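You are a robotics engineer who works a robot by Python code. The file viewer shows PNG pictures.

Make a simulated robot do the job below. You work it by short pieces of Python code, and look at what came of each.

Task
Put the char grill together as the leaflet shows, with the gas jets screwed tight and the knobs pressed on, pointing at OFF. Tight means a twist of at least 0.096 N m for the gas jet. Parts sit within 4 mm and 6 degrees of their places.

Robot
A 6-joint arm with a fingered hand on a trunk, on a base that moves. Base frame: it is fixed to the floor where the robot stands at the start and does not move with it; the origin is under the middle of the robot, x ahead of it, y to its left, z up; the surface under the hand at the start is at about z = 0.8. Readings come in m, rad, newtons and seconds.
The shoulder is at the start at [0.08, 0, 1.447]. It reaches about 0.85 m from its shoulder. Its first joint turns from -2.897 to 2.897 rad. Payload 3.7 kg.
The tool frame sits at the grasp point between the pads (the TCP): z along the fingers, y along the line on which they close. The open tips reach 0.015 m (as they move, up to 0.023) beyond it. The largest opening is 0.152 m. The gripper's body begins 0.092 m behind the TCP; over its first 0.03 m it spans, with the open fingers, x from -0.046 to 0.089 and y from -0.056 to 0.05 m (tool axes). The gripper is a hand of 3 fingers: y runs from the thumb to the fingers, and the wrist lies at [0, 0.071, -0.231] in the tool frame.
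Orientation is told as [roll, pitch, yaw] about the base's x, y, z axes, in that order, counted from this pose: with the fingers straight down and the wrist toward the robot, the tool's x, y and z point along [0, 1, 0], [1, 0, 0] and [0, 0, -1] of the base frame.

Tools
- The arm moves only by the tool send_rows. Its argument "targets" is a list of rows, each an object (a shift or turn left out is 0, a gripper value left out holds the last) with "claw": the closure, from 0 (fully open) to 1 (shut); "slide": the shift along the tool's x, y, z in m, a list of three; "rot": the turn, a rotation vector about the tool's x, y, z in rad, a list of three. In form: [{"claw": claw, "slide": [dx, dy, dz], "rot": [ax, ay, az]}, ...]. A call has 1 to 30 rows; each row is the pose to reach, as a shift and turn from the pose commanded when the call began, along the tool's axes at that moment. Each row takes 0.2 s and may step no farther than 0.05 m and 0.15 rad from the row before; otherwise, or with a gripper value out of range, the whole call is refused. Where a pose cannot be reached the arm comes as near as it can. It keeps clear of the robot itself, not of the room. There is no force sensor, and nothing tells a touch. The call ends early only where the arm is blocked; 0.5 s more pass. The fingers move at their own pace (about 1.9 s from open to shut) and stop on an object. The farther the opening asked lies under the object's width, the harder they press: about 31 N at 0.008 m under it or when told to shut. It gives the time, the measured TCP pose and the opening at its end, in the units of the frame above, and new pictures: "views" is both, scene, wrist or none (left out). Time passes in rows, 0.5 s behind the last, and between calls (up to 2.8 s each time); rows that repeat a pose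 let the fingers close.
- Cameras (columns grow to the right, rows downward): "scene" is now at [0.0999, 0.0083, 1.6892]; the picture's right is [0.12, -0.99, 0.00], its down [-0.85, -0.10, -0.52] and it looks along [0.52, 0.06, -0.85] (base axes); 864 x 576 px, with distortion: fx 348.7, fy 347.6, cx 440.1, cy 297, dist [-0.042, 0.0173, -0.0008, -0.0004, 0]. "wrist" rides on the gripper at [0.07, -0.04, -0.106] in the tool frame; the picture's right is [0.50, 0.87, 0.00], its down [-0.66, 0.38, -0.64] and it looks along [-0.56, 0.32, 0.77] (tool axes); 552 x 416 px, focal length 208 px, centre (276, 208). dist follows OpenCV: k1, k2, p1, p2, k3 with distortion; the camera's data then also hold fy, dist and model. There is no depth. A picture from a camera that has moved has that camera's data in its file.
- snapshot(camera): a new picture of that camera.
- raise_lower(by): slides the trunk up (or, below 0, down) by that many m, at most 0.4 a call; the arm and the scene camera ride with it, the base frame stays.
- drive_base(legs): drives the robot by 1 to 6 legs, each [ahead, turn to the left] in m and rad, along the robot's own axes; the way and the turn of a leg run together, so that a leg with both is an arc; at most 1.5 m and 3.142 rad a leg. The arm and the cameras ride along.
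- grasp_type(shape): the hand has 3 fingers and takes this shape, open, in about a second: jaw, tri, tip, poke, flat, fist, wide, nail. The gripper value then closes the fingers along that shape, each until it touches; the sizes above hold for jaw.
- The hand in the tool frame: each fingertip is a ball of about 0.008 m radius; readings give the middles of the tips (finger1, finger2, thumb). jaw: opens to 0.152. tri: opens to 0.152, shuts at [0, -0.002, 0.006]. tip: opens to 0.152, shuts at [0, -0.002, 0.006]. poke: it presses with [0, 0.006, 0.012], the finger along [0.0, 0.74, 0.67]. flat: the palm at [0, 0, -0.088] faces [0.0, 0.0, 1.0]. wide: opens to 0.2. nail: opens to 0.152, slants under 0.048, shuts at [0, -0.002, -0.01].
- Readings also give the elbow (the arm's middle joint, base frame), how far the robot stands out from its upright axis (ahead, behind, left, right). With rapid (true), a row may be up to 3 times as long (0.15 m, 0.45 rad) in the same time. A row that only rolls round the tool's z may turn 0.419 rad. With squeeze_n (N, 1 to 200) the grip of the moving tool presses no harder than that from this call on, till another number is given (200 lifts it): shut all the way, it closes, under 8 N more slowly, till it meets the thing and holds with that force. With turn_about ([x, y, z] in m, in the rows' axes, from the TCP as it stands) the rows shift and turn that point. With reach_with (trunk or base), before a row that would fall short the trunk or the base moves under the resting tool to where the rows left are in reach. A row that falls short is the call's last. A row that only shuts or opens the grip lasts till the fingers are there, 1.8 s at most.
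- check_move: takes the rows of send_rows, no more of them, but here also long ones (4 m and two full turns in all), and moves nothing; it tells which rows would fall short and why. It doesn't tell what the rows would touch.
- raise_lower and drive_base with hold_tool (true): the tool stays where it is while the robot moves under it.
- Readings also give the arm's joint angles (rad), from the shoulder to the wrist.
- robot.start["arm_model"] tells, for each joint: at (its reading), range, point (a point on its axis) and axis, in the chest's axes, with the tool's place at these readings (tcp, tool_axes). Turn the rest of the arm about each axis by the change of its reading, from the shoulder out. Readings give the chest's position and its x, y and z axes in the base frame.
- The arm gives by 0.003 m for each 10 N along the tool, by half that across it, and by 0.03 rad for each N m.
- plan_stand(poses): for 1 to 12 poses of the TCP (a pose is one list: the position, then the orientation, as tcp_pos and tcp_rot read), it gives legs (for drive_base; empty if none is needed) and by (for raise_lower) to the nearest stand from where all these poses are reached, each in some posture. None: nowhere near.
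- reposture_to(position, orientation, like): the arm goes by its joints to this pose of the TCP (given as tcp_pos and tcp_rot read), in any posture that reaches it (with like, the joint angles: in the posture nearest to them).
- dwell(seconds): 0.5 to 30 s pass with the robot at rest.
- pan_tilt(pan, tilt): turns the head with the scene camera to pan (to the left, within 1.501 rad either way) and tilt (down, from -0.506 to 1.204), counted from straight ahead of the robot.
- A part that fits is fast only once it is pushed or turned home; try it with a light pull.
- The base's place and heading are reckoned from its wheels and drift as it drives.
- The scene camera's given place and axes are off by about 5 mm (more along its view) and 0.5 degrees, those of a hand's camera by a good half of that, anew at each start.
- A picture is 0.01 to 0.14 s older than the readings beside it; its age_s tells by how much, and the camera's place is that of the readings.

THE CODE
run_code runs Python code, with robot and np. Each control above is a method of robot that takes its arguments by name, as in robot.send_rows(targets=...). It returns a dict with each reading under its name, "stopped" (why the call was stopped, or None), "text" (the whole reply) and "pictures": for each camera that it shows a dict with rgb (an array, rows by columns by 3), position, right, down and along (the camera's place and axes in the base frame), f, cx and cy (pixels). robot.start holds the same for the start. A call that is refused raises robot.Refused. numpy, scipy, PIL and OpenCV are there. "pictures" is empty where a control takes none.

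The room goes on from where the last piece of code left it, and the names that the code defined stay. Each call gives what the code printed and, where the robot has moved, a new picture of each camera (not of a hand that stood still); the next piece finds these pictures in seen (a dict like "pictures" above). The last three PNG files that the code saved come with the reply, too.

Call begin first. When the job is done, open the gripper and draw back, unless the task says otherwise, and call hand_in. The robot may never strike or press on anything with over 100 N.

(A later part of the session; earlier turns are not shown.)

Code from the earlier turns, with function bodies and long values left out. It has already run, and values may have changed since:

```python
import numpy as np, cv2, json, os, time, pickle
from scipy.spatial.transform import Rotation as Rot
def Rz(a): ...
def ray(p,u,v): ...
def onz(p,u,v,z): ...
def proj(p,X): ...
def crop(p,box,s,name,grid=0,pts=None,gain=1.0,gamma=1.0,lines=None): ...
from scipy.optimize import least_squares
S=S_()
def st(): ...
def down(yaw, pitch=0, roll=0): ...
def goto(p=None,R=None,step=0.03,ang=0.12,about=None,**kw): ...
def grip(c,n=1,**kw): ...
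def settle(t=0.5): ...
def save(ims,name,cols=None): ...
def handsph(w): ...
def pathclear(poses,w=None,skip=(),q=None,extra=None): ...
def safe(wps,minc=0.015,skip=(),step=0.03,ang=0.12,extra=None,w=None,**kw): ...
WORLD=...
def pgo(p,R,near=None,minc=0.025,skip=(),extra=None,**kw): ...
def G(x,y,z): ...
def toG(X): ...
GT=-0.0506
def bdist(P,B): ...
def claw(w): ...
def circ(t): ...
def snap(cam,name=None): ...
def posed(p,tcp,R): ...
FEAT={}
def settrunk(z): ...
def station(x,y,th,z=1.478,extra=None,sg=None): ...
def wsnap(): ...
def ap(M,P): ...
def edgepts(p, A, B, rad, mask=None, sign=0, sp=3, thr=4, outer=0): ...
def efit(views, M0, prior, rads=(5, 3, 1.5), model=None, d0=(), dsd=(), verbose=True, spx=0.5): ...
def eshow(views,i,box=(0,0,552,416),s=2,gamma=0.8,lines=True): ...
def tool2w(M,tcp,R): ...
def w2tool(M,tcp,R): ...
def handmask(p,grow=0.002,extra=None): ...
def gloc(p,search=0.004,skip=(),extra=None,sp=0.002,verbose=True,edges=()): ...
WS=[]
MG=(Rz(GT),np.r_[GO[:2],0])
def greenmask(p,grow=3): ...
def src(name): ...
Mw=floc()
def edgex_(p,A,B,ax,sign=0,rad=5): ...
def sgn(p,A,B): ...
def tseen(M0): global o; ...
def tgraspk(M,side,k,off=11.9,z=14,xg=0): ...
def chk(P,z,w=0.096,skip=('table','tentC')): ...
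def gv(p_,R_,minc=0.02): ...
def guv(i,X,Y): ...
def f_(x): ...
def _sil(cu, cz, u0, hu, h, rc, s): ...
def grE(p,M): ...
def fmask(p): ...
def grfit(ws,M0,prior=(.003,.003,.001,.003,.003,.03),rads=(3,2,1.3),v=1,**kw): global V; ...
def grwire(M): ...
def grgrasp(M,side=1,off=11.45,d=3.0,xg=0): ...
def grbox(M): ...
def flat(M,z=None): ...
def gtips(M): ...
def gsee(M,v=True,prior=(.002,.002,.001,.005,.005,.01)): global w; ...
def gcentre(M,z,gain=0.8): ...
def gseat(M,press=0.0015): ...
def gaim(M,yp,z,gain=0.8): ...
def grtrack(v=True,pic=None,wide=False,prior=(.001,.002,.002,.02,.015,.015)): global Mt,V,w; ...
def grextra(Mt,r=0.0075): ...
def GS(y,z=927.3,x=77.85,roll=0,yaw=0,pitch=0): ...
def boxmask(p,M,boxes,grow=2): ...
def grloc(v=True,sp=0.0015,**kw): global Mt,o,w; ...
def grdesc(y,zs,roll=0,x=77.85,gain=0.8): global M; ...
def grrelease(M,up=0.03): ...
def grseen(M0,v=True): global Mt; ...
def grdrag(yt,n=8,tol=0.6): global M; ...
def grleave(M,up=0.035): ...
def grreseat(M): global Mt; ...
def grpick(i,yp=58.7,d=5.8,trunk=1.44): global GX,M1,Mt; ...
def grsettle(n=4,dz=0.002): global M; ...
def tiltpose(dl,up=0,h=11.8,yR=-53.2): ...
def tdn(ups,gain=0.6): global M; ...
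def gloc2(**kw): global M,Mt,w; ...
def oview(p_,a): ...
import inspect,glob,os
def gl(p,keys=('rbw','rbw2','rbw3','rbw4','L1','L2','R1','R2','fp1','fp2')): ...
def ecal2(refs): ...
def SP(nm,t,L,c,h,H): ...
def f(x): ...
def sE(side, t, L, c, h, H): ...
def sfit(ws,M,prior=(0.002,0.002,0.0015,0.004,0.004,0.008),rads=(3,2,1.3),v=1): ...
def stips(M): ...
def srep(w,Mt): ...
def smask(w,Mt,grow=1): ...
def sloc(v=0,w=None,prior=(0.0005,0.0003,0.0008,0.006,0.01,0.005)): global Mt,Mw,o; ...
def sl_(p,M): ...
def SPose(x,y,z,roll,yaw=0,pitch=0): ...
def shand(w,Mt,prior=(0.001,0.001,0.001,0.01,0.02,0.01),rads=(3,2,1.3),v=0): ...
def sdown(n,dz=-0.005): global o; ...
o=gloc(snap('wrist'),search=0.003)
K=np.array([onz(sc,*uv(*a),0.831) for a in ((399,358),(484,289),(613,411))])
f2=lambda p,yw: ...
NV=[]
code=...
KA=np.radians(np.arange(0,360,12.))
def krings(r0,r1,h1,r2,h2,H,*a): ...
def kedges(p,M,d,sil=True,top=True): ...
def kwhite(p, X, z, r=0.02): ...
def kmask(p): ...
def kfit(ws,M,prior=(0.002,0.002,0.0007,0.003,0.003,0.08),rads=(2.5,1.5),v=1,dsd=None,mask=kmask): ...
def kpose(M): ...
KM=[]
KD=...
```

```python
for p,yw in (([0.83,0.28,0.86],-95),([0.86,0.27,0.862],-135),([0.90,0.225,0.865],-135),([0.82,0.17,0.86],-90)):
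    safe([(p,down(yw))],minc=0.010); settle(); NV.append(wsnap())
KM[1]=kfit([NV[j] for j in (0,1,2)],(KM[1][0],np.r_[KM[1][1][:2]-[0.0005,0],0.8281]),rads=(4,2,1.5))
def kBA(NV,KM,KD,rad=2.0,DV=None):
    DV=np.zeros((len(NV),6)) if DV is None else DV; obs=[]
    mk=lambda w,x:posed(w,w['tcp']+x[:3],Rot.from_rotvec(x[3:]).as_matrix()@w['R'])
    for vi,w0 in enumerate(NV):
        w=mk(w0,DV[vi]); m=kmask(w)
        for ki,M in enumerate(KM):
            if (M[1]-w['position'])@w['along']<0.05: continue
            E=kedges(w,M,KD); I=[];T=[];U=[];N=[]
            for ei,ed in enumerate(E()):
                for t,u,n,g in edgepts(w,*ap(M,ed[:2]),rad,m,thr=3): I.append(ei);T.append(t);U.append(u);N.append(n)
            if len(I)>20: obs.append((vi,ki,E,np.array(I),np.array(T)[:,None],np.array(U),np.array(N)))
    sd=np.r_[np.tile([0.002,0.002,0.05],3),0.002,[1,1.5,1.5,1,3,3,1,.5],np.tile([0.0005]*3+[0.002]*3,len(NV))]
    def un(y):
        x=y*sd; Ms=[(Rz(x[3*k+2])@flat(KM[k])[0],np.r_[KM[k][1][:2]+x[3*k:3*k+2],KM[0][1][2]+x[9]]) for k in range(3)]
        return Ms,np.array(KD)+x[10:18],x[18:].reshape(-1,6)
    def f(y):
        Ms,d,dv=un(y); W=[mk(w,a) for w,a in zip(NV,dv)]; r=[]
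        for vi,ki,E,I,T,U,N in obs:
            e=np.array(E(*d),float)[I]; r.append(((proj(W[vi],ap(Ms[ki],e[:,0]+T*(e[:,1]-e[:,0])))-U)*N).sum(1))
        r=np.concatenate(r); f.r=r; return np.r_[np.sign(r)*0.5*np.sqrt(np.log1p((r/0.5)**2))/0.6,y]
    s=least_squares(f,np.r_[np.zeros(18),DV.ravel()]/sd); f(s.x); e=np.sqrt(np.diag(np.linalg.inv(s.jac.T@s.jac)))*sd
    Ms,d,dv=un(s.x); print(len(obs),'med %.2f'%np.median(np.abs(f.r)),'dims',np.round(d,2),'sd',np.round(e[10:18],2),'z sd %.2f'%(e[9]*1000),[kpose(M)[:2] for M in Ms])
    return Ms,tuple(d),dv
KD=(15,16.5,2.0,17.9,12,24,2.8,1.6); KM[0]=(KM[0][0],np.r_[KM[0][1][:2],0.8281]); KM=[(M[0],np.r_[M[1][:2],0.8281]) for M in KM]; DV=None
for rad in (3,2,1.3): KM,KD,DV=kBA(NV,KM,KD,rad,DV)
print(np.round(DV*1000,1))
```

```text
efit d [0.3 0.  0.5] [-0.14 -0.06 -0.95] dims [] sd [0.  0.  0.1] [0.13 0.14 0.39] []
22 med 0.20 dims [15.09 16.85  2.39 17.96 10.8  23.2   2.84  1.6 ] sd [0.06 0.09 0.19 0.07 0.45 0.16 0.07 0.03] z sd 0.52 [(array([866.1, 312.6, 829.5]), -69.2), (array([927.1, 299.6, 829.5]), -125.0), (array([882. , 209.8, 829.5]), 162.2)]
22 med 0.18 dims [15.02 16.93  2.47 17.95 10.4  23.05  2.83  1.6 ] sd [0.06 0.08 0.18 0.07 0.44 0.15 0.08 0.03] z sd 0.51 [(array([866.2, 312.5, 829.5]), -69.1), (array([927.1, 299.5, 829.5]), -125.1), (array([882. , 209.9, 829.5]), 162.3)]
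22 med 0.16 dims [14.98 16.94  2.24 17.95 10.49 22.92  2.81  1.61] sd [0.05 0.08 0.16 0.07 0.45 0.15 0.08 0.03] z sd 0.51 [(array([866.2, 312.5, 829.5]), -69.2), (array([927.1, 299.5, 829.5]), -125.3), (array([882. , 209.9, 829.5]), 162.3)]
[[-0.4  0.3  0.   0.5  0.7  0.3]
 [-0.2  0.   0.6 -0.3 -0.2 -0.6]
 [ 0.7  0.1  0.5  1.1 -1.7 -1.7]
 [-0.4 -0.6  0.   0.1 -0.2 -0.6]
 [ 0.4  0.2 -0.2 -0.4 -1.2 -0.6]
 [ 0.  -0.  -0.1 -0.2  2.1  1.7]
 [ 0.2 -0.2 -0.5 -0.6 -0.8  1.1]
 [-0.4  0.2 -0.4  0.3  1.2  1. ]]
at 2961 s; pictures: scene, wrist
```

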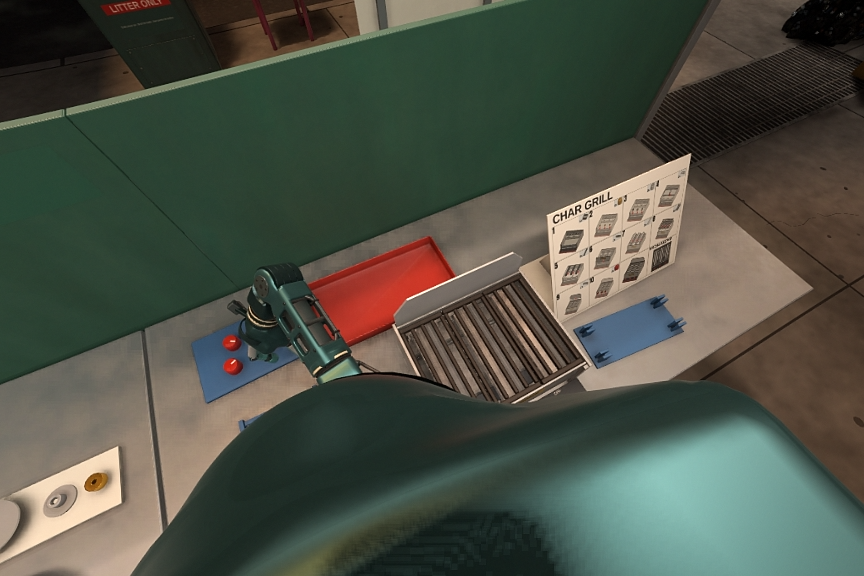

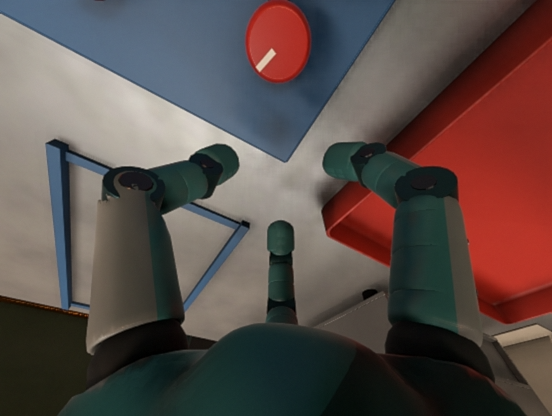

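```python
code='''
def kfind(M,v=0,rads=(3,2,1.3)):
    w=wsnap(); M=kfit([w],M,prior=(0.002,0.002,0.0006,0.002,0.002,0.05),rads=rads,v=v); return M,w
def kyaw(M): return np.degrees(np.arctan2(M[0][1,0],M[0][0,0]))
def kcentre(M,z,n=3,tol=0.0007):
    for i in range(n):
        M,w=kfind((flat(M)[0],np.r_[M[1][:2],KZ])); e=M[1]-(w['tcp']+w['R']@KOFF); e[2]=z-w['tcp'][2]; print('  centre err',np.round(e*1000,1),kpose(M))
        if np.hypot(*e[:2])<tol and abs(e[2])<0.001: break
        if np.hypot(*e[:2])>0.007: raise RuntimeError('too far')
        if i<n-1: goto(S.pc+e*(1 if i==0 else 0.8)); settle()
    return M,w
def kapproach(i,yaw):
    M=KM[i]; X=M[1]; grip(claw(0.049),2)
    safe([(np.r_[S.pc[:2],max(S.pc[2],0.87)],None),(np.r_[X[:2],0.87],down(yaw)),(np.r_[X[:2],0.852],None)],minc=0.003,step=0.02); settle()
    M,w=kcentre(M,0.852,tol=0.001)
    goto(S.pc+[0,0,KZ-0.0055-0.852],step=0.008); settle()
    M,w=kcentre(M,KZ-0.0055); KM[i]=M; return w
def khand(w,Mt,prior=(0.001,0.001,0.001,0.02,0.02,0.05),v=0,rads=(2.5,1.5)):
    return w2tool(kfit([w],tool2w(Mt,w['tcp'],w['R']),prior=prior,rads=rads,v=v),w['tcp'],w['R'])
def ktell(Mt): print('in hand top',np.round(Mt[1]*1000,2),'bottom',np.round(ap(Mt,(0,0,-KD[5]))[0]*1000,2),'pointer',round(float(np.degrees(np.arctan2(Mt[0][1,0],Mt[0][0,0]))),1),'w',S.w,'tips',np.round(np.hstack(circ(S.tips))*1000,1))
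'''
open('lib40.py','w').write(code); exec(code); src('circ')
KZ=0.8295; KOFF=np.array([-0.0003,-0.0003,0])
settrunk(1.33) if S.p[2]>0.9 else (goto(S.pc+[0,0,0.045]),settrunk(1.33))
print(f2(np.r_[KM[2][1][:2],0.823],kyaw(KM[2])+120))
w=kapproach(2,kyaw(KM[2])+120); st(); print(circ(S.tips))
save([eshow(kfit.V,0,(200,120,360,260),6)],'a.png')
```

```text
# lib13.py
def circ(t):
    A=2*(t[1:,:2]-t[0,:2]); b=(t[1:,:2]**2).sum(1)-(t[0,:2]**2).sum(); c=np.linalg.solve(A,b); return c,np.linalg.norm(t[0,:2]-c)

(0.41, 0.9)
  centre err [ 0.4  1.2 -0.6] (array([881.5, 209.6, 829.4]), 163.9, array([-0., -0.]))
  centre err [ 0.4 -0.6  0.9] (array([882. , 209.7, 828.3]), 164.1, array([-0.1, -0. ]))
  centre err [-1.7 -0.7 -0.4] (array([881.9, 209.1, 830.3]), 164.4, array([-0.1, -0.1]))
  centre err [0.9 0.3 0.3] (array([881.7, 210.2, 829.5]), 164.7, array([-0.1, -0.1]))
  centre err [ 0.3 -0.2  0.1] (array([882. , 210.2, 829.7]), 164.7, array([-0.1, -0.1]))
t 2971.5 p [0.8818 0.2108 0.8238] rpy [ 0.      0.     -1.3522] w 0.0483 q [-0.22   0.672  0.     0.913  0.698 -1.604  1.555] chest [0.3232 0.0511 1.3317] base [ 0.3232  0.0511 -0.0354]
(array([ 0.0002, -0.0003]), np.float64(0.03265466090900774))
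at 2971 s; pictures: scene, wrist, a.png
```

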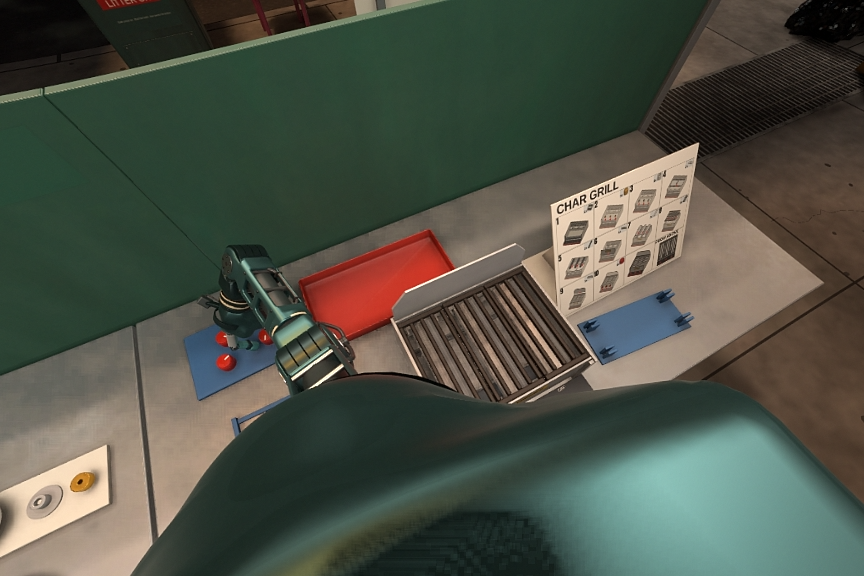

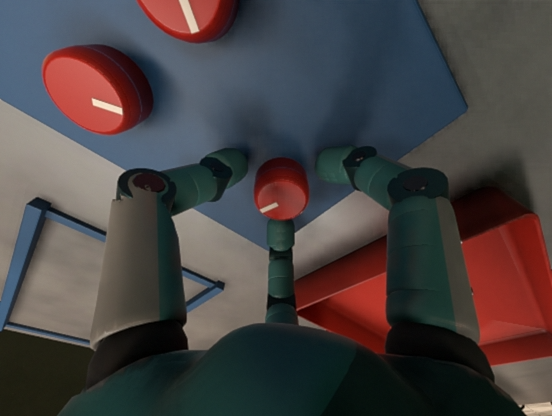

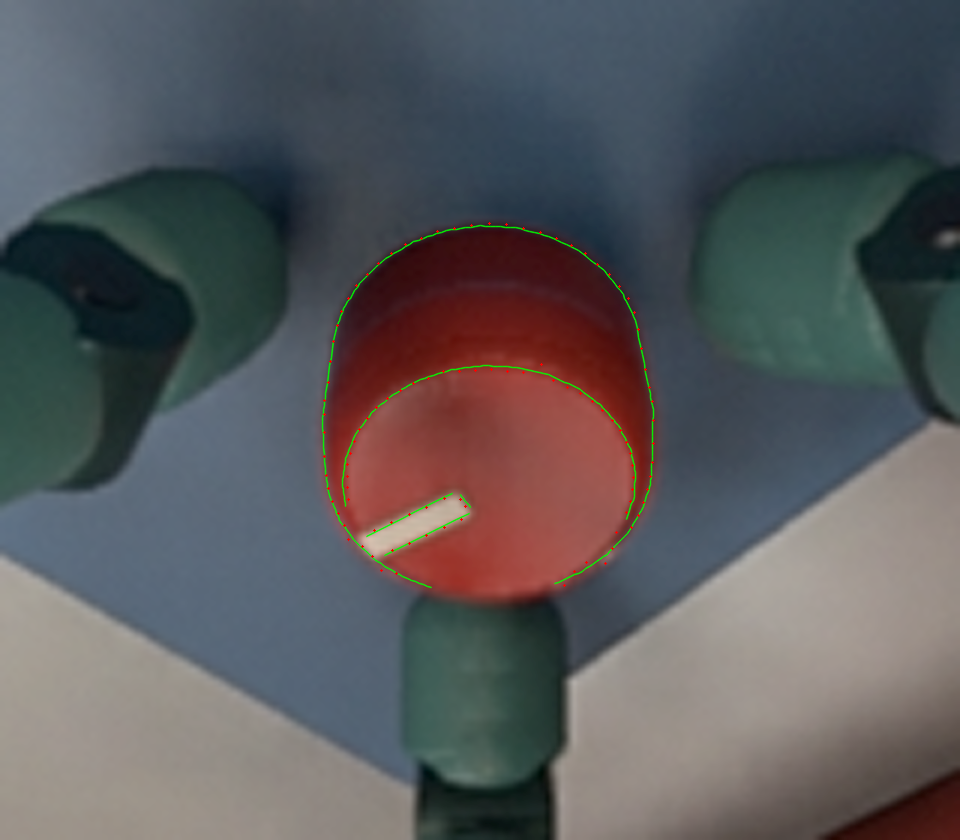

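```python
_ke=kedges
def kedges(p,M,d,**k):
    E=_ke(p,M,d,**k)
    def E2(*d_):
        e=E(*d_); hp=d_[8] if len(d_)>8 else KHP
        return [(np.array(a)+[0,0,hp],np.array(b)+[0,0,hp]) for a,b in e[:3]]+e[3:]
    return E2
for KHP in (0,0.3,0.6): print(KHP,[round(kyaw(kfit([x],KM[2],prior=(0.002,0.002,0.0006,0.002,0.002,0.05),v=0)),1) for x in (w,NV[0],NV[2],NV[7],NV[1])])
Mt_pre=w2tool(KM[2],w['tcp'],w['R'])
grip(1.0,2,squeeze_n=5); settle(); print(S.w); grip(1.0,3,squeeze_n=22); settle(); w1=wsnap()
KHP=0.3
Mt=khand(w1,Mt_pre); ktell(Mt)
goto(S.pc+[0,0,0.05],step=0.01); settle(); w2=wsnap(); Mt=khand(w2,Mt,v=1); ktell(Mt); WORLD.pop('K3')
save([crop(w1,(200,120,360,260),5,None,gamma=0.8),eshow(kfit.V,0,(200,120,360,260),5)],'a.png')
```

```text
0 [np.float64(164.9), np.float64(163.8), np.float64(161.4), np.float64(161.4), np.float64(164.5)]
0.3 [np.float64(163.7), np.float64(163.3), np.float64(161.5), np.float64(161.3), np.float64(163.8)]
0.6 [np.float64(162.7), np.float64(162.6), np.float64(161.6), np.float64(161.3), np.float64(162.9)]
0.0296
in hand top [-1.03  2.04 -5.98] bottom [-1.28  2.16 16.94] pointer -151.7 w 0.0302 tips [ 0.3  2.3 22.3]
efit d [ 0.2 -0.   1.4] [ 0.62 -1.75 -1.92] dims [] sd [0.1 0.2 0.3] [0.39 0.4  1.5 ] []
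in hand top [-0.86  2.13 -7.37] bottom [-0.38  2.16 15.55] pointer -149.8 w 0.0302 tips [ 0.3  2.3 22.3]
at 2976 s; pictures: scene, wrist, a.png
```

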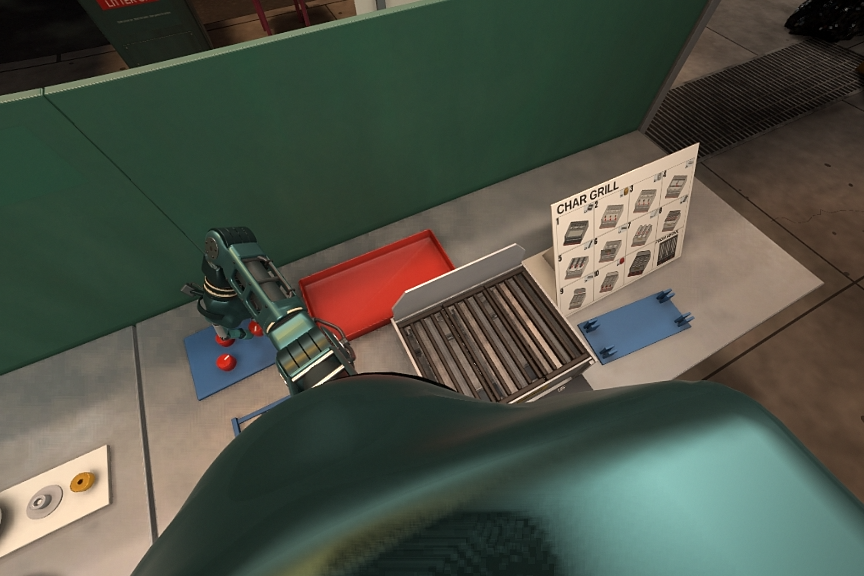

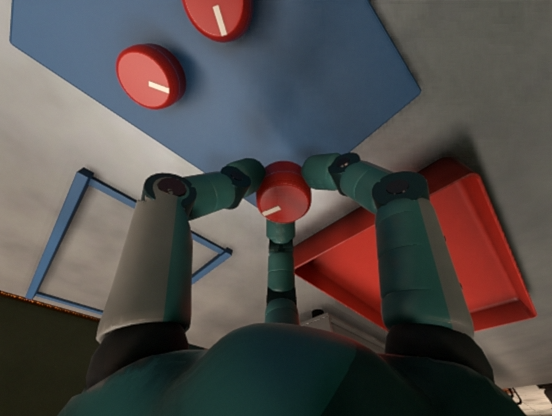

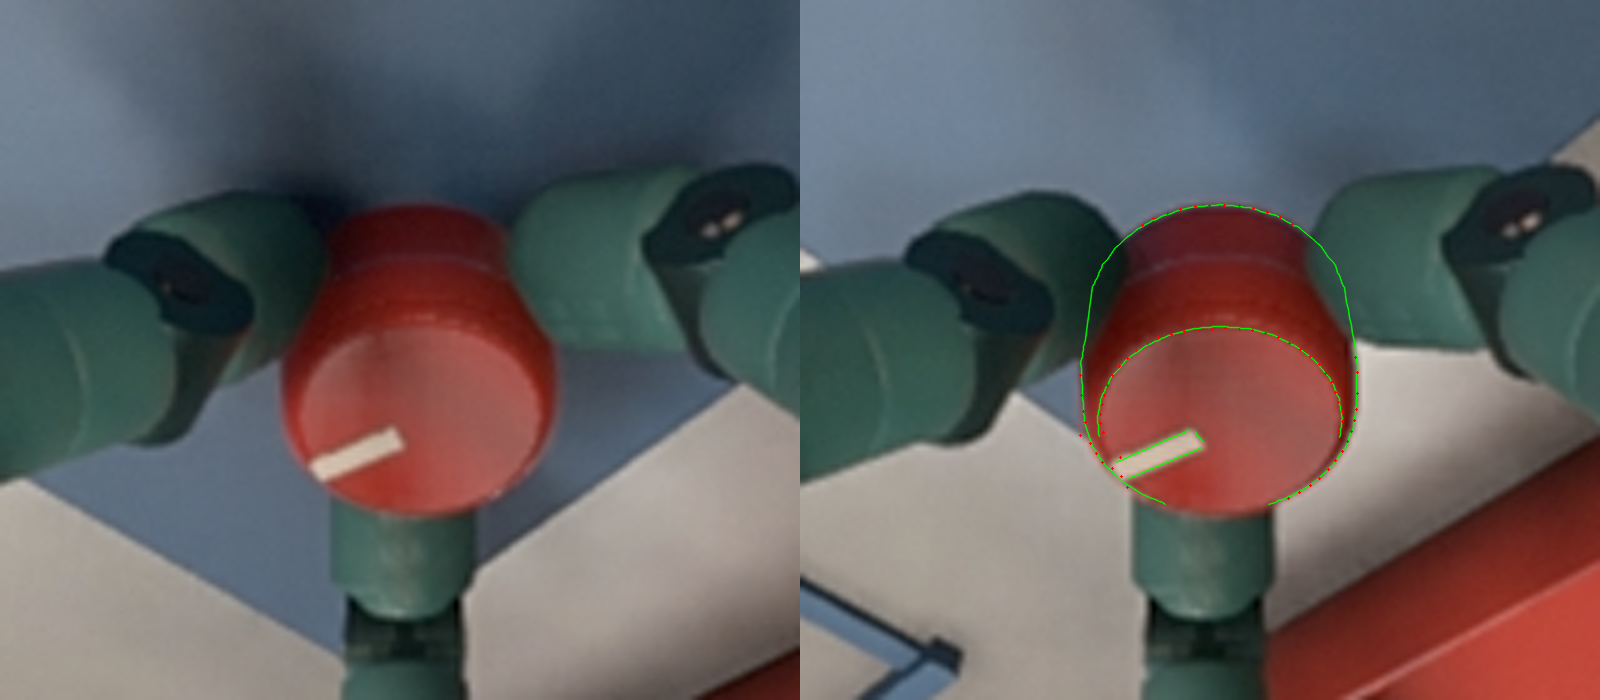

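```python
KHP=0.7
def kin(w,Mt,v=0):
    # in the hand: the picture, with the axis held near the middle of the fingertips
    c=circ(S.tips)[0]+KOFF[:2]; R=Rz(np.arctan2(Mt[0][1,0],Mt[0][0,0]))@np.diag([1,-1,-1.])
    return khand(w,(R,np.r_[c,Mt[1][2]]),prior=(0.0003,0.0003,0.002,0.008,0.008,0.05),v=v)
Mt=kin(w1,Mt); ktell(Mt); Mt=kin(w2,Mt); ktell(Mt); wK0=w2
KX=np.array([[0,0.002,0.005,0.02]])
safe([([0.84,0.2,1.0],down(-100))],extra=KX)
station(-0.02,-0.16,-0.05,extra=KX,sg=-1)
pgo(G(-0.11,-0.1019,0.96),down(117.1),minc=0.02,extra=KX)
w=wsnap(); Mt=kin(w,Mt); ktell(Mt); st()
```

```text
in hand top [-0.74  1.96 -7.41] bottom [-0.44  1.83 15.51] pointer -148.5 w 0.0302 tips [ 0.3  2.3 22.3]
in hand top [-0.5   1.93 -7.97] bottom [-0.23  1.87 14.95] pointer -147.3 w 0.0302 tips [ 0.3  2.3 22.3]
[[-0.08, 0.0], [0.0, 0.719], [-0.341, 0.0], [0.0, -0.733]] (np.float64(0.07890307153534772), 'legL')
reloc: 1107 of 1291, median 0.27 px, base shift [ 6.3 -8.9] turn -0.0038
t 3000.2 p [0.3021 0.2259 1.2698] rpy [-0.909  0.226 -2.991] w 0.0293 q [-0.897  0.305  0.     2.449 -0.002 -1.503 -2.197] chest [-0.028  -0.1647  1.478 ] base [-0.028  -0.1647 -0.0553]
in hand top [ 0.19  1.17 -8.53] bottom [-0.11  1.41 14.39] pointer -146.3 w 0.0292 tips [ 0.8  1.5 22.3]
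t 3005.1 p [ 0.3907 -0.2936  0.9594] rpy [0.002 0.003 2.046] w 0.0292 q [ 0.143  0.051  0.     1.845 -0.534 -1.433 -2.295] chest [-0.0279 -0.1648  1.478 ] base [-0.0279 -0.1648 -0.0553]
at 3005 s; pictures: scene, wrist
```

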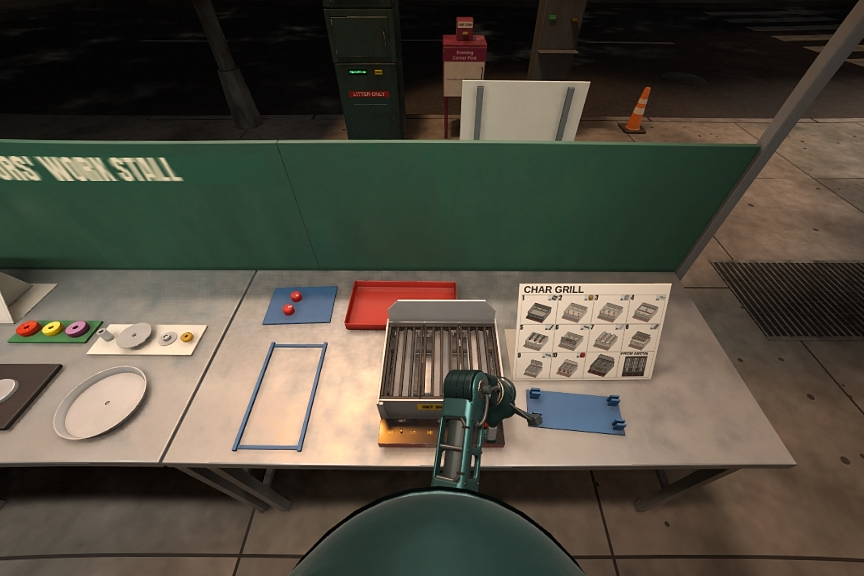

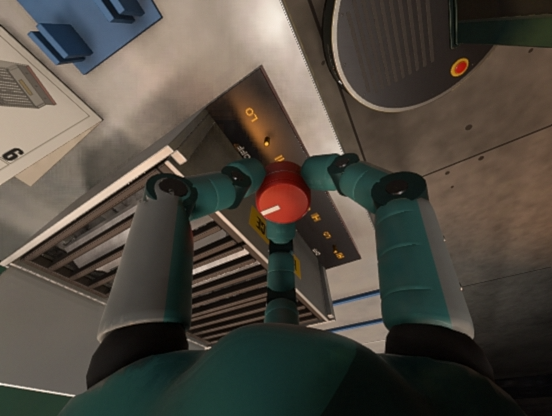

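```python
def kptr(w,M):
    # direction of the pointer from its own two long edges
    E=[((3.8,1.6,KHP),(13.8,1.6,KHP)),((3.8,-1.6,KHP),(13.8,-1.6,KHP))]; out=[]
    for it in range(2):
        Q=[]
        for e in E:
            o_=edgepts(w,*ap(M,e),1.5,None,sp=0.7); n=M[0][:,2]; P0=ap(M,(0,0,KHP))[0]
            X=np.array([w['position']+ray(w,*a[1])*((P0-w['position'])@n)/(ray(w,*a[1])@n) for a in o_]); X=(X-M[1])@M[0]; Q.append(np.polyfit(X[:,0],X[:,1],1)[0])
    a=np.arctan(np.mean(Q)); return (M[0]@Rz(a),M[1])
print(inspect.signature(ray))
for x in (w1,w2,w):
    M=tool2w(Mt,x['tcp'],x['R']); M=kfit([x],M,prior=(0.002,0.002,0.002,0.01,0.01,0.05),v=0); ktell(w2tool(kptr(x,M),x['tcp'],x['R']))
print([round(kyaw(kptr(x,kfit([x],KM[2],v=0))),1) for x in (NV[0],NV[1],NV[2],NV[7])])
save([crop(x,(240,140,330,240),6,None,gamma=0.8,grid=10) for x in (w1,w2,w)],'a.png')
```

```text
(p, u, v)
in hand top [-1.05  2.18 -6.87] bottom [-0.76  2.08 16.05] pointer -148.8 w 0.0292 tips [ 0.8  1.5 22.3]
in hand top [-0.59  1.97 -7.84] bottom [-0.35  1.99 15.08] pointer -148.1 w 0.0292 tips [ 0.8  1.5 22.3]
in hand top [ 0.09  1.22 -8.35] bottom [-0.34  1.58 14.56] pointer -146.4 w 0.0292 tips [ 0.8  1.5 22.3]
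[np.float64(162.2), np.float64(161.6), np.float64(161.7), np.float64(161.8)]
at 3005 s; pictures: a.png
```

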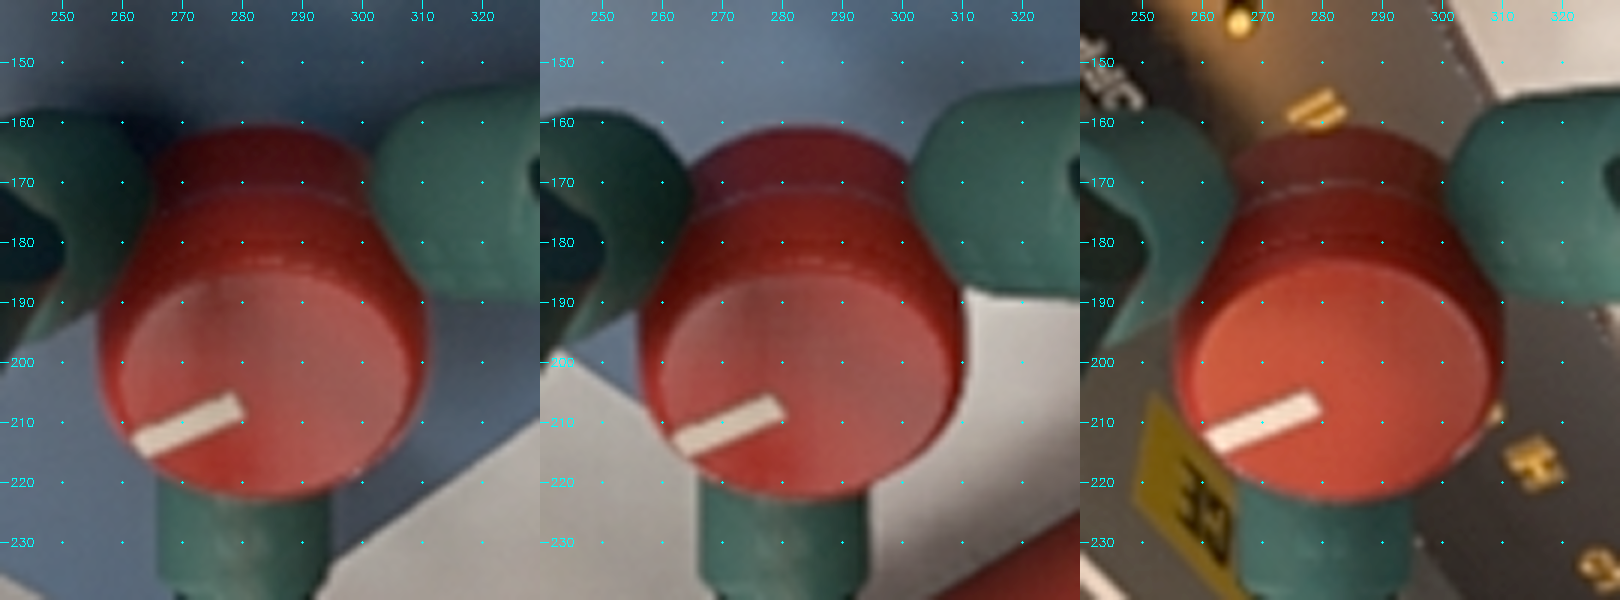

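```python
print(S.tips*1000, w1['tips']*1000, w2['tips']*1000)
ims=[]
for x in (w1,w2,w):
    M=tool2w(Mt,x['tcp'],x['R'])
    for it in range(2): M=kfit([x],M,prior=(0.002,0.002,0.002,0.15,0.15,0.05),v=it,rads=(3,2,1.3))
    m=w2tool(kptr(x,M),x['tcp'],x['R']); ktell(m); print(np.degrees(m[0][:2,2])); ims.append(eshow(kfit.V,0,(240,140,330,240),6))
save(ims,'a.png')
```

```text
[[ 20.   12.8   5.1]
 [-19.5  10.7   5.1]
 [ -0.2 -20.7   6. ]] [[ 20.   12.8   5.1]
 [-20.5  10.6   4.4]
 [ -0.1 -20.    5.5]] [[ 20.   12.8   5.1]
 [-20.5  10.6   4.4]
 [ -0.1 -20.    5.5]]
efit d [-0.1 -0.1 -0.2] [ 0.17 -0.02  0.38] dims [] sd [0.2 0.2 0.3] [0.46 0.42 1.21] []
in hand top [-1.26  2.32 -6.44] bottom [-0.71  1.9  16.47] pointer -148.9 w 0.0292 tips [ 0.8  1.5 22.3]
[-1.3689  1.0398]
efit d [0. 0. 0.] [0.08 0.1  0.15] dims [] sd [0.1 0.2 0.3] [0.4  0.41 1.07] []
in hand top [-0.75  2.08 -7.57] bottom [-0.24  2.03 15.35] pointer -148.5 w 0.0292 tips [ 0.8  1.5 22.3]
[-1.2605  0.1147]
efit d [ 0.  0. -0.] [0.01 0.01 0.04] dims [] sd [0.1 0.2 0.3] [0.41 0.46 1.02] []
in hand top [ 0.12  1.2  -8.39] bottom [-0.38  1.64 14.52] pointer -146.3 w 0.0292 tips [ 0.8  1.5 22.3]
[ 1.25   -1.0942]
at 3005 s; pictures: a.png
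```

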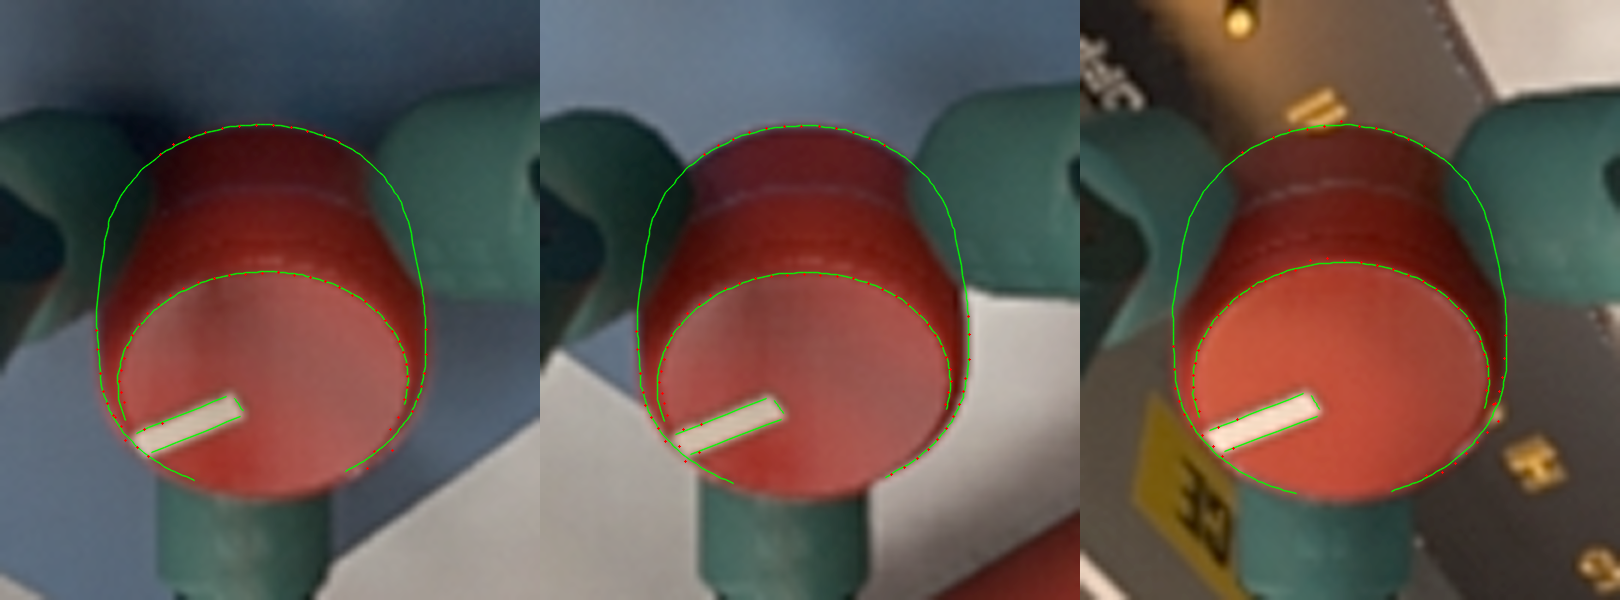

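```python
code='''
KX2=np.array([[0,0.0015,-0.002,0.018],[0,0.0015,0.008,0.0195]])
def kloc(v=False,free=0.03,show=True):
    global o,Mt,Mw
    w=snap('wrist'); o=gloc(w,search=0.003,extra=KX2,sp=0.001,verbose=v,skip=KSKIP)
    M=kfit([o],tool2w(Mt,o['tcp'],o['R']),prior=(0.001,0.001,0.001,free,free,0.05),v=0,rads=(2.5,1.3))
    try: M=kptr(o,M)
    except Exception as e: print('no pointer',e)
    Mt=w2tool(M,o['tcp'],o['R']); Mw=M; b=toG(ap(M,(0,0,-KD[5]))[0])*1000; n=np.degrees(MG[0].T@M[0][:,2])
    if show: print('bottom',np.round(b-[-90.6,KY,0],2),'lean',np.round(n[:2],1),'ptr %.1f'%(kyaw(M)-np.degrees(GT)),'| hand',np.round(Mt[1]*1000,1),'tcp z %.1f'%(o['tcp'][2]*1000),'lag',np.round((S.p-S.pc)*1000,1),'w',S.w,len(o['F']),'sd',np.round(o['sd'][:2]*1000,2))
    return b
def kservo(z,n=5,tol=0.35,off=(0,0)):
    for i in range(n):
        b=kloc(); e=np.array([-90.6+off[0],KY+off[1],z])-b
        if np.hypot(*e[:2])<tol and abs(e[2])<1.0: break
        if np.hypot(*e[:2])>7: raise RuntimeError('too far')
        if i<n-1: goto(S.pc+MG[0]@e/1000*(1 if i==0 else 0.8),step=0.006); settle()
    return b
'''
open('lib41.py','w').write(code); exec(code)
KY=-101.85; KSKIP=(); Mt=m
Rk=Rot.from_rotvec(np.radians(1.0)*np.array([-np.sin(np.radians(60)),np.cos(np.radians(60)),0])).as_matrix()@down(119.7)
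pt=lambda z:G(-0.0906,KY/1000,z)-Rk@ap(Mt,(0,0,-KD[5]))[0]
print(pathclear([(pt(0.8455),Rk)],skip=('gstem','gpanel')))
safe([(pt(0.90),Rk),(pt(0.875),Rk)],minc=0.002,step=0.015); settle(); b=kloc(v=True)
save([crop(o,(170,60,400,280),4,None,gamma=0.8,pts=proj(o,[FEAT[k] for k in FEAT]))],'a.png')
```

```text
(-0.0021, 'gpR', 0.46)
Traceback (most recent call last):
  File "code388", line 25, in <module>
    safe([(pt(0.90),Rk),(pt(0.875),Rk)],minc=0.002,step=0.015); settle(); b=kloc(v=True)
    ~~~~^^^^^^^^^^^^^^^^^^^^^^^^^^^^^^^^^^^^^^^^^^^^^^^^^^^^^^
RuntimeError: not safe (-0.002, 'gpR', 0.41)
at 3005 s; pictures: none, as the robot has not moved
```

```python
for k in ('gpR','gqR','gpL','gqL','gR','gL','gfront','gguide','gpanel'):
    c,h,R=WORLD[k]; c=toG(c)*1000; print(k,np.round(c-h*1000,1),np.round(c+h*1000,1))
def hclear(y,yw,lean=0,az=180,w=0.03,z=0.8455,off=True):
    R=Rot.from_rotvec(np.radians(lean)*np.array([-np.sin(np.radians(az)),np.cos(np.radians(az)),0])).as_matrix()@down(yw)
    p=G(-0.0906,y/1000,z)-R@np.array([-0.0004,0.0016,0.0145]); H=handsph(w); P=np.c_[p+H[:,:3]@R.T,H[:,3]]
    d={k:bdist(P,WORLD[k]) for k in ('gpR','gpL','gR','gL','gfront')}; k=min(d,key=lambda k:d[k].min()); i=d[k].argmin()
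    return round(d[k].min()*1000,1),k,int(i),np.round(toG(P[i,:3])*1000).tolist()
for y in (-101.85,101.85):
    for yw in (108,111,114,117,120,123,126): print(y,yw,hclear(y,yw),hclear(y,yw,w=0.04)[:2],hclear(y,yw,2)[:2],hclear(y,yw,3)[:2])
save([WS[3]['rgb'],WS[4]['rgb'],WS[5]['rgb'],WS[0]['rgb']],'a.png',2)
```

```text
gpR [ -52. -153.  800.] [ -45.4 -143.   930. ]
gqR [ -40. -153.  800.] [ -35. -143.  912.]
gpL [-52. 143. 800.] [-45.4 153.  930. ]
gqL [-40. 143. 800.] [-35. 153. 912.]
gR [ -53.  -159.9  800. ] [ 212.5 -154.1  934.5]
gL [-53.  153.7 800. ] [212.5 159.5 934.5]
gfront [ -46. -153.  825.] [-41.  153.  934.5]
gguide [ 156. -117.  860.] [175.5 117.  868. ]
gpanel [-120.  -158.5  800. ] [-55.  158.5 845. ]
-101.85 108 (np.float64(-0.4), 'gfront', 26, [-56.0, -61.0, 901.0]) (np.float64(-2.5), 'gfront') (np.float64(1.6), 'gfront') (np.float64(2.6), 'gfront')
-101.85 111 (np.float64(1.8), 'gfront', 26, [-58.0, -60.0, 901.0]) (np.float64(-0.2), 'gfront') (np.float64(3.7), 'gfront') (np.float64(4.7), 'gfront')
-101.85 114 (np.float64(2.3), 'gR', 43, [-66.0, -152.0, 901.0]) (np.float64(0.6), 'gR') (np.float64(4.2), 'gR') (np.float64(5.2), 'gR')
-101.85 117 (np.float64(0.1), 'gR', 43, [-63.0, -151.0, 901.0]) (np.float64(-2.1), 'gR') (np.float64(2.0), 'gR') (np.float64(2.9), 'gR')
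-101.85 120 (np.float64(-2.0), 'gpR', 43, [-61.0, -149.0, 901.0]) (np.float64(-4.3), 'gR') (np.float64(-0.0), 'gpR') (np.float64(1.0), 'gpR')
-101.85 123 (np.float64(-4.4), 'gpR', 43, [-58.0, -147.0, 901.0]) (np.float64(-6.3), 'gpR') (np.float64(-2.5), 'gpR') (np.float64(-1.5), 'gpR')
-101.85 126 (np.float64(-6.8), 'gpR', 43, [-56.0, -146.0, 901.0]) (np.float64(-8.8), 'gpR') (np.float64(-4.8), 'gpR') (np.float64(-3.8), 'gpR')
101.85 108 (np.float64(-6.4), 'gpL', 26, [-56.0, 142.0, 901.0]) (np.float64(-8.5), 'gpL') (np.float64(-4.4), 'gpL') (np.float64(-3.4), 'gpL')
101.85 111 (np.float64(-4.2), 'gpL', 26, [-58.0, 144.0, 901.0]) (np.float64(-6.2), 'gpL') (np.float64(-2.3), 'gpL') (np.float64(-1.3), 'gpL')
101.85 114 (np.float64(-2.0), 'gpL', 26, [-61.0, 146.0, 901.0]) (np.float64(-3.8), 'gpL') (np.float64(-0.0), 'gpL') (np.float64(1.0), 'gpL')
101.85 117 (np.float64(0.4), 'gpL', 26, [-63.0, 147.0, 901.0]) (np.float64(-1.6), 'gL') (np.float64(2.3), 'gpL') (np.float64(3.3), 'gpL')
101.85 120 (np.float64(2.7), 'gL', 26, [-65.0, 149.0, 901.0]) (np.float64(0.5), 'gL') (np.float64(4.6), 'gL') (np.float64(5.6), 'gL')
101.85 123 (np.float64(1.6), 'gfront', 43, [-58.0, 56.0, 901.0]) (np.float64(-0.3), 'gfront') (np.float64(3.5), 'gfront') (np.float64(4.5), 'gfront')
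101.85 126 (np.float64(-0.8), 'gfront', 43, [-56.0, 58.0, 901.0]) (np.float64(-2.8), 'gfront') (np.float64(1.2), 'gfront') (np.float64(2.2), 'gfront')
at 3005 s; pictures: a.png
```

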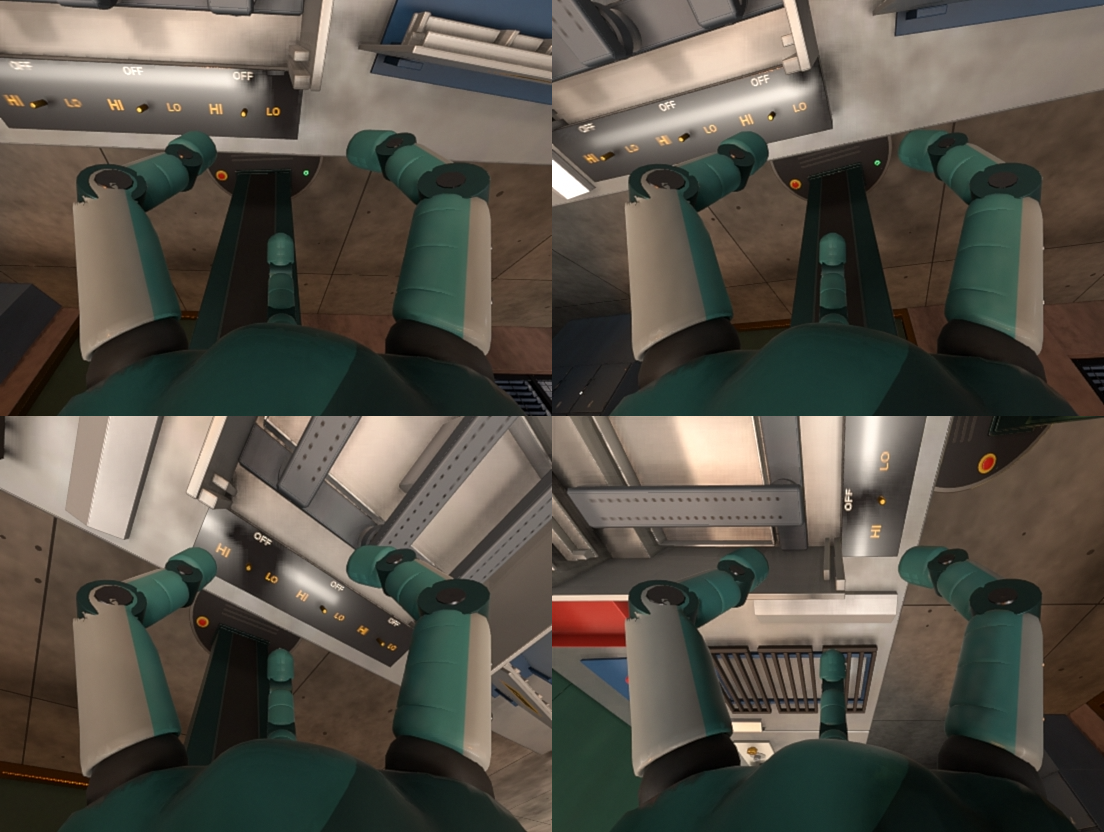

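```python
KY=101.85; Rk=down(120.5)
print(pathclear([(pt(0.8455),Rk)],skip=('gstem','gpanel')))
safe([(pt(0.95)-MG[0]@[0.015,0,0],Rk),(pt(0.905)-MG[0]@[0.004,0,0],Rk),(pt(0.88)-MG[0]@[0.002,0,0],Rk)],minc=0.002,step=0.02); settle(); b=kloc(v=True)
save([crop(o,(130,0,400,280),3.5,None,gamma=0.8,pts=proj(o,[FEAT[k] for k in FEAT]))],'a.png')
```

```text
(0.0032, 'gL', 0.56)
gloc ['LOL', 'OFFM', 'HIM'] med 0.10 shift [-0.1 -0.7  0.2 -0.2  0.  -0.3] sd [0.24 0.15 0.4 ]
bottom [ -0.66  -1.89 881.26] lean [-0.3 -1.7] ptr -0.3 | hand [-0.1  1.2 -8.1] tcp z 896.0 lag [ 1.6 -1.3  1.4] w 0.0292 3 sd [0.24 0.15]
at 3009 s; pictures: scene, wrist, a.png
```

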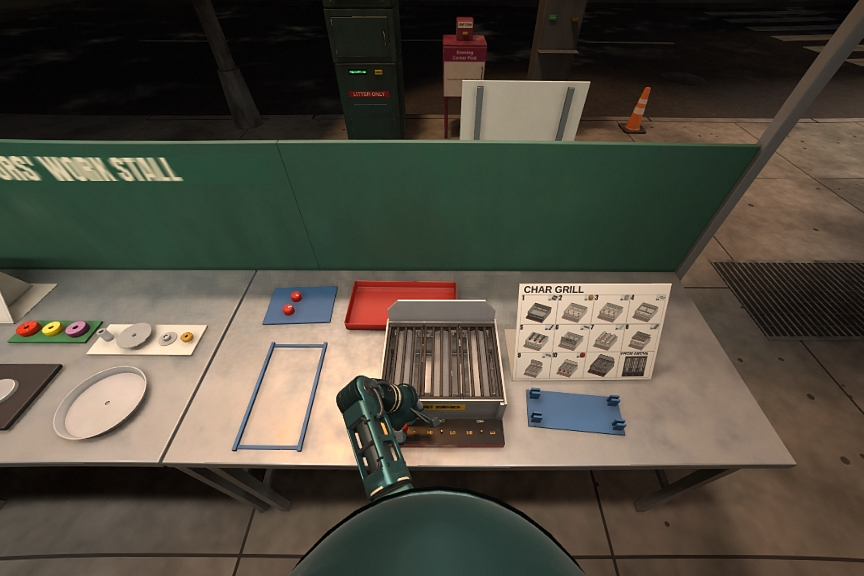

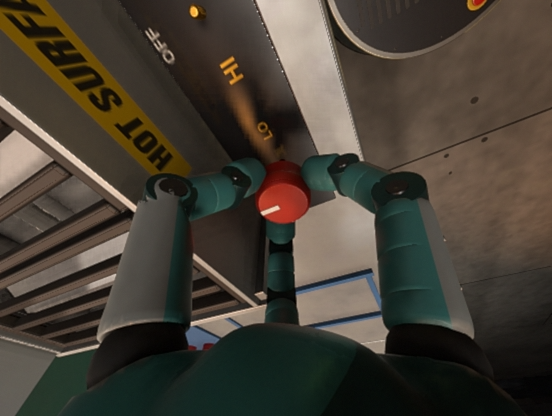

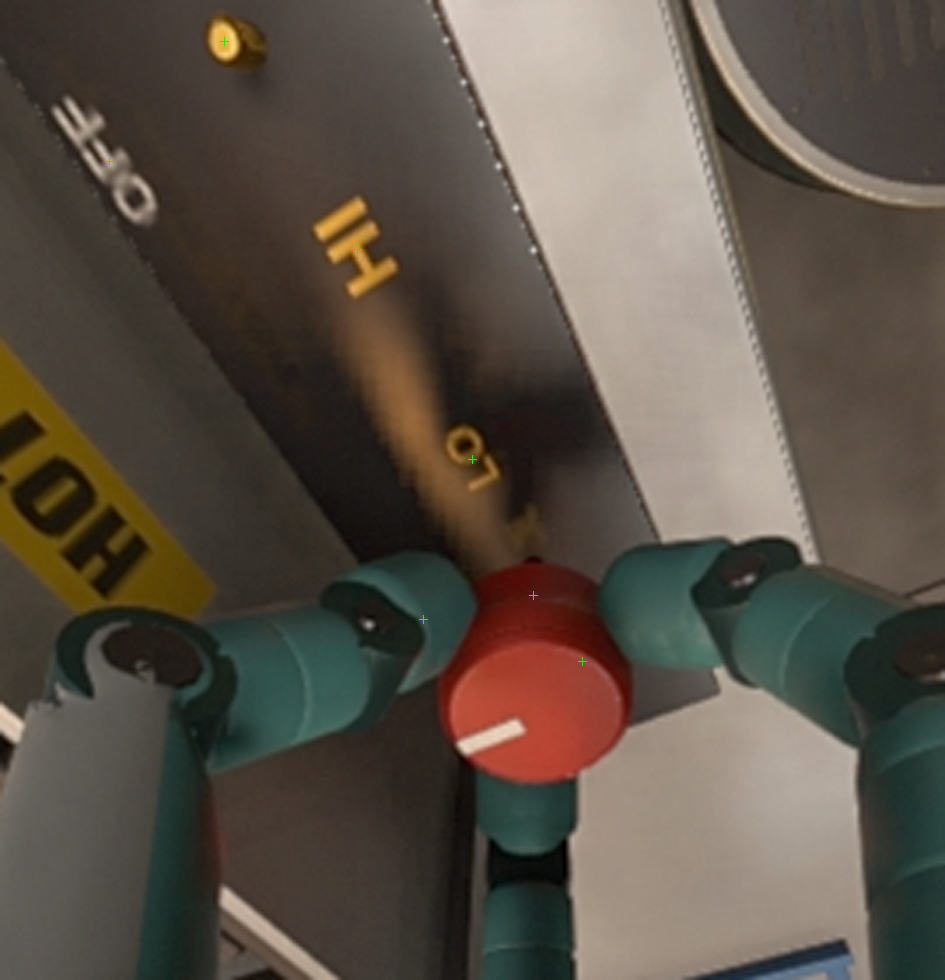

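```python
goto(S.pc+MG[0]@[0.0006,0.0015,-0.014],step=0.006); settle()
b=kservo(860.0,n=7)
save([crop(o,(130,0,400,280),3.5,None,gamma=0.8,pts=proj(o,[FEAT[k] for k in FEAT]))],'a.png')
```

```text
bottom [  0.3    1.43 867.57] lean [-0.  -1.8] ptr -0.2 | hand [ 0.2  1.1 -8.5] tcp z 881.9 lag [2.  0.3 1.5] w 0.0292 3 sd [0.23 0.12]
bottom [  0.23   0.37 859.9 ] lean [ 0.3 -1.7] ptr 0.2 | hand [ 0.3  1.  -8.7] tcp z 874.1 lag [ 2.6 -0.4  0.7] w 0.0292 3 sd [0.22 0.11]
bottom [ -0.86   0.26 860.27] lean [-0.  -1.7] ptr 0.0 | hand [ 0.3  1.  -8.7] tcp z 874.5 lag [0.5 1.5 0.2] w 0.0292 3 sd [0.22 0.11]
bottom [  0.08  -0.79 859.48] lean [ 0.  -0.9] ptr 0.1 | hand [ 0.4  1.2 -9. ] tcp z 873.4 lag [1.4 0.2 0.4] w 0.0303 3 sd [0.22 0.11]
bottom [ -0.05  -0.42 859.35] lean [-0.1 -0.9] ptr -0.1 | hand [ 0.3  1.3 -8.9] tcp z 873.4 lag [ 0.2 -0.3 -1. ] w 0.0303 3 sd [0.22 0.11]
bottom [  0.09   0.72 860.52] lean [-0.3 -1.1] ptr -0.3 | hand [ 0.3  1.2 -8.9] tcp z 874.5 lag [1.1 0.7 0.1] w 0.0303 3 sd [0.22 0.12]
bottom [ -1.01  -0.33 859.53] lean [-0.2 -0.9] ptr -0.2 | hand [ 0.3  1.2 -8.9] tcp z 873.5 lag [-0.3 -0.1  0.4] w 0.0303 3 sd [0.22 0.11]
at 3018 s; pictures: scene, wrist, a.png
```

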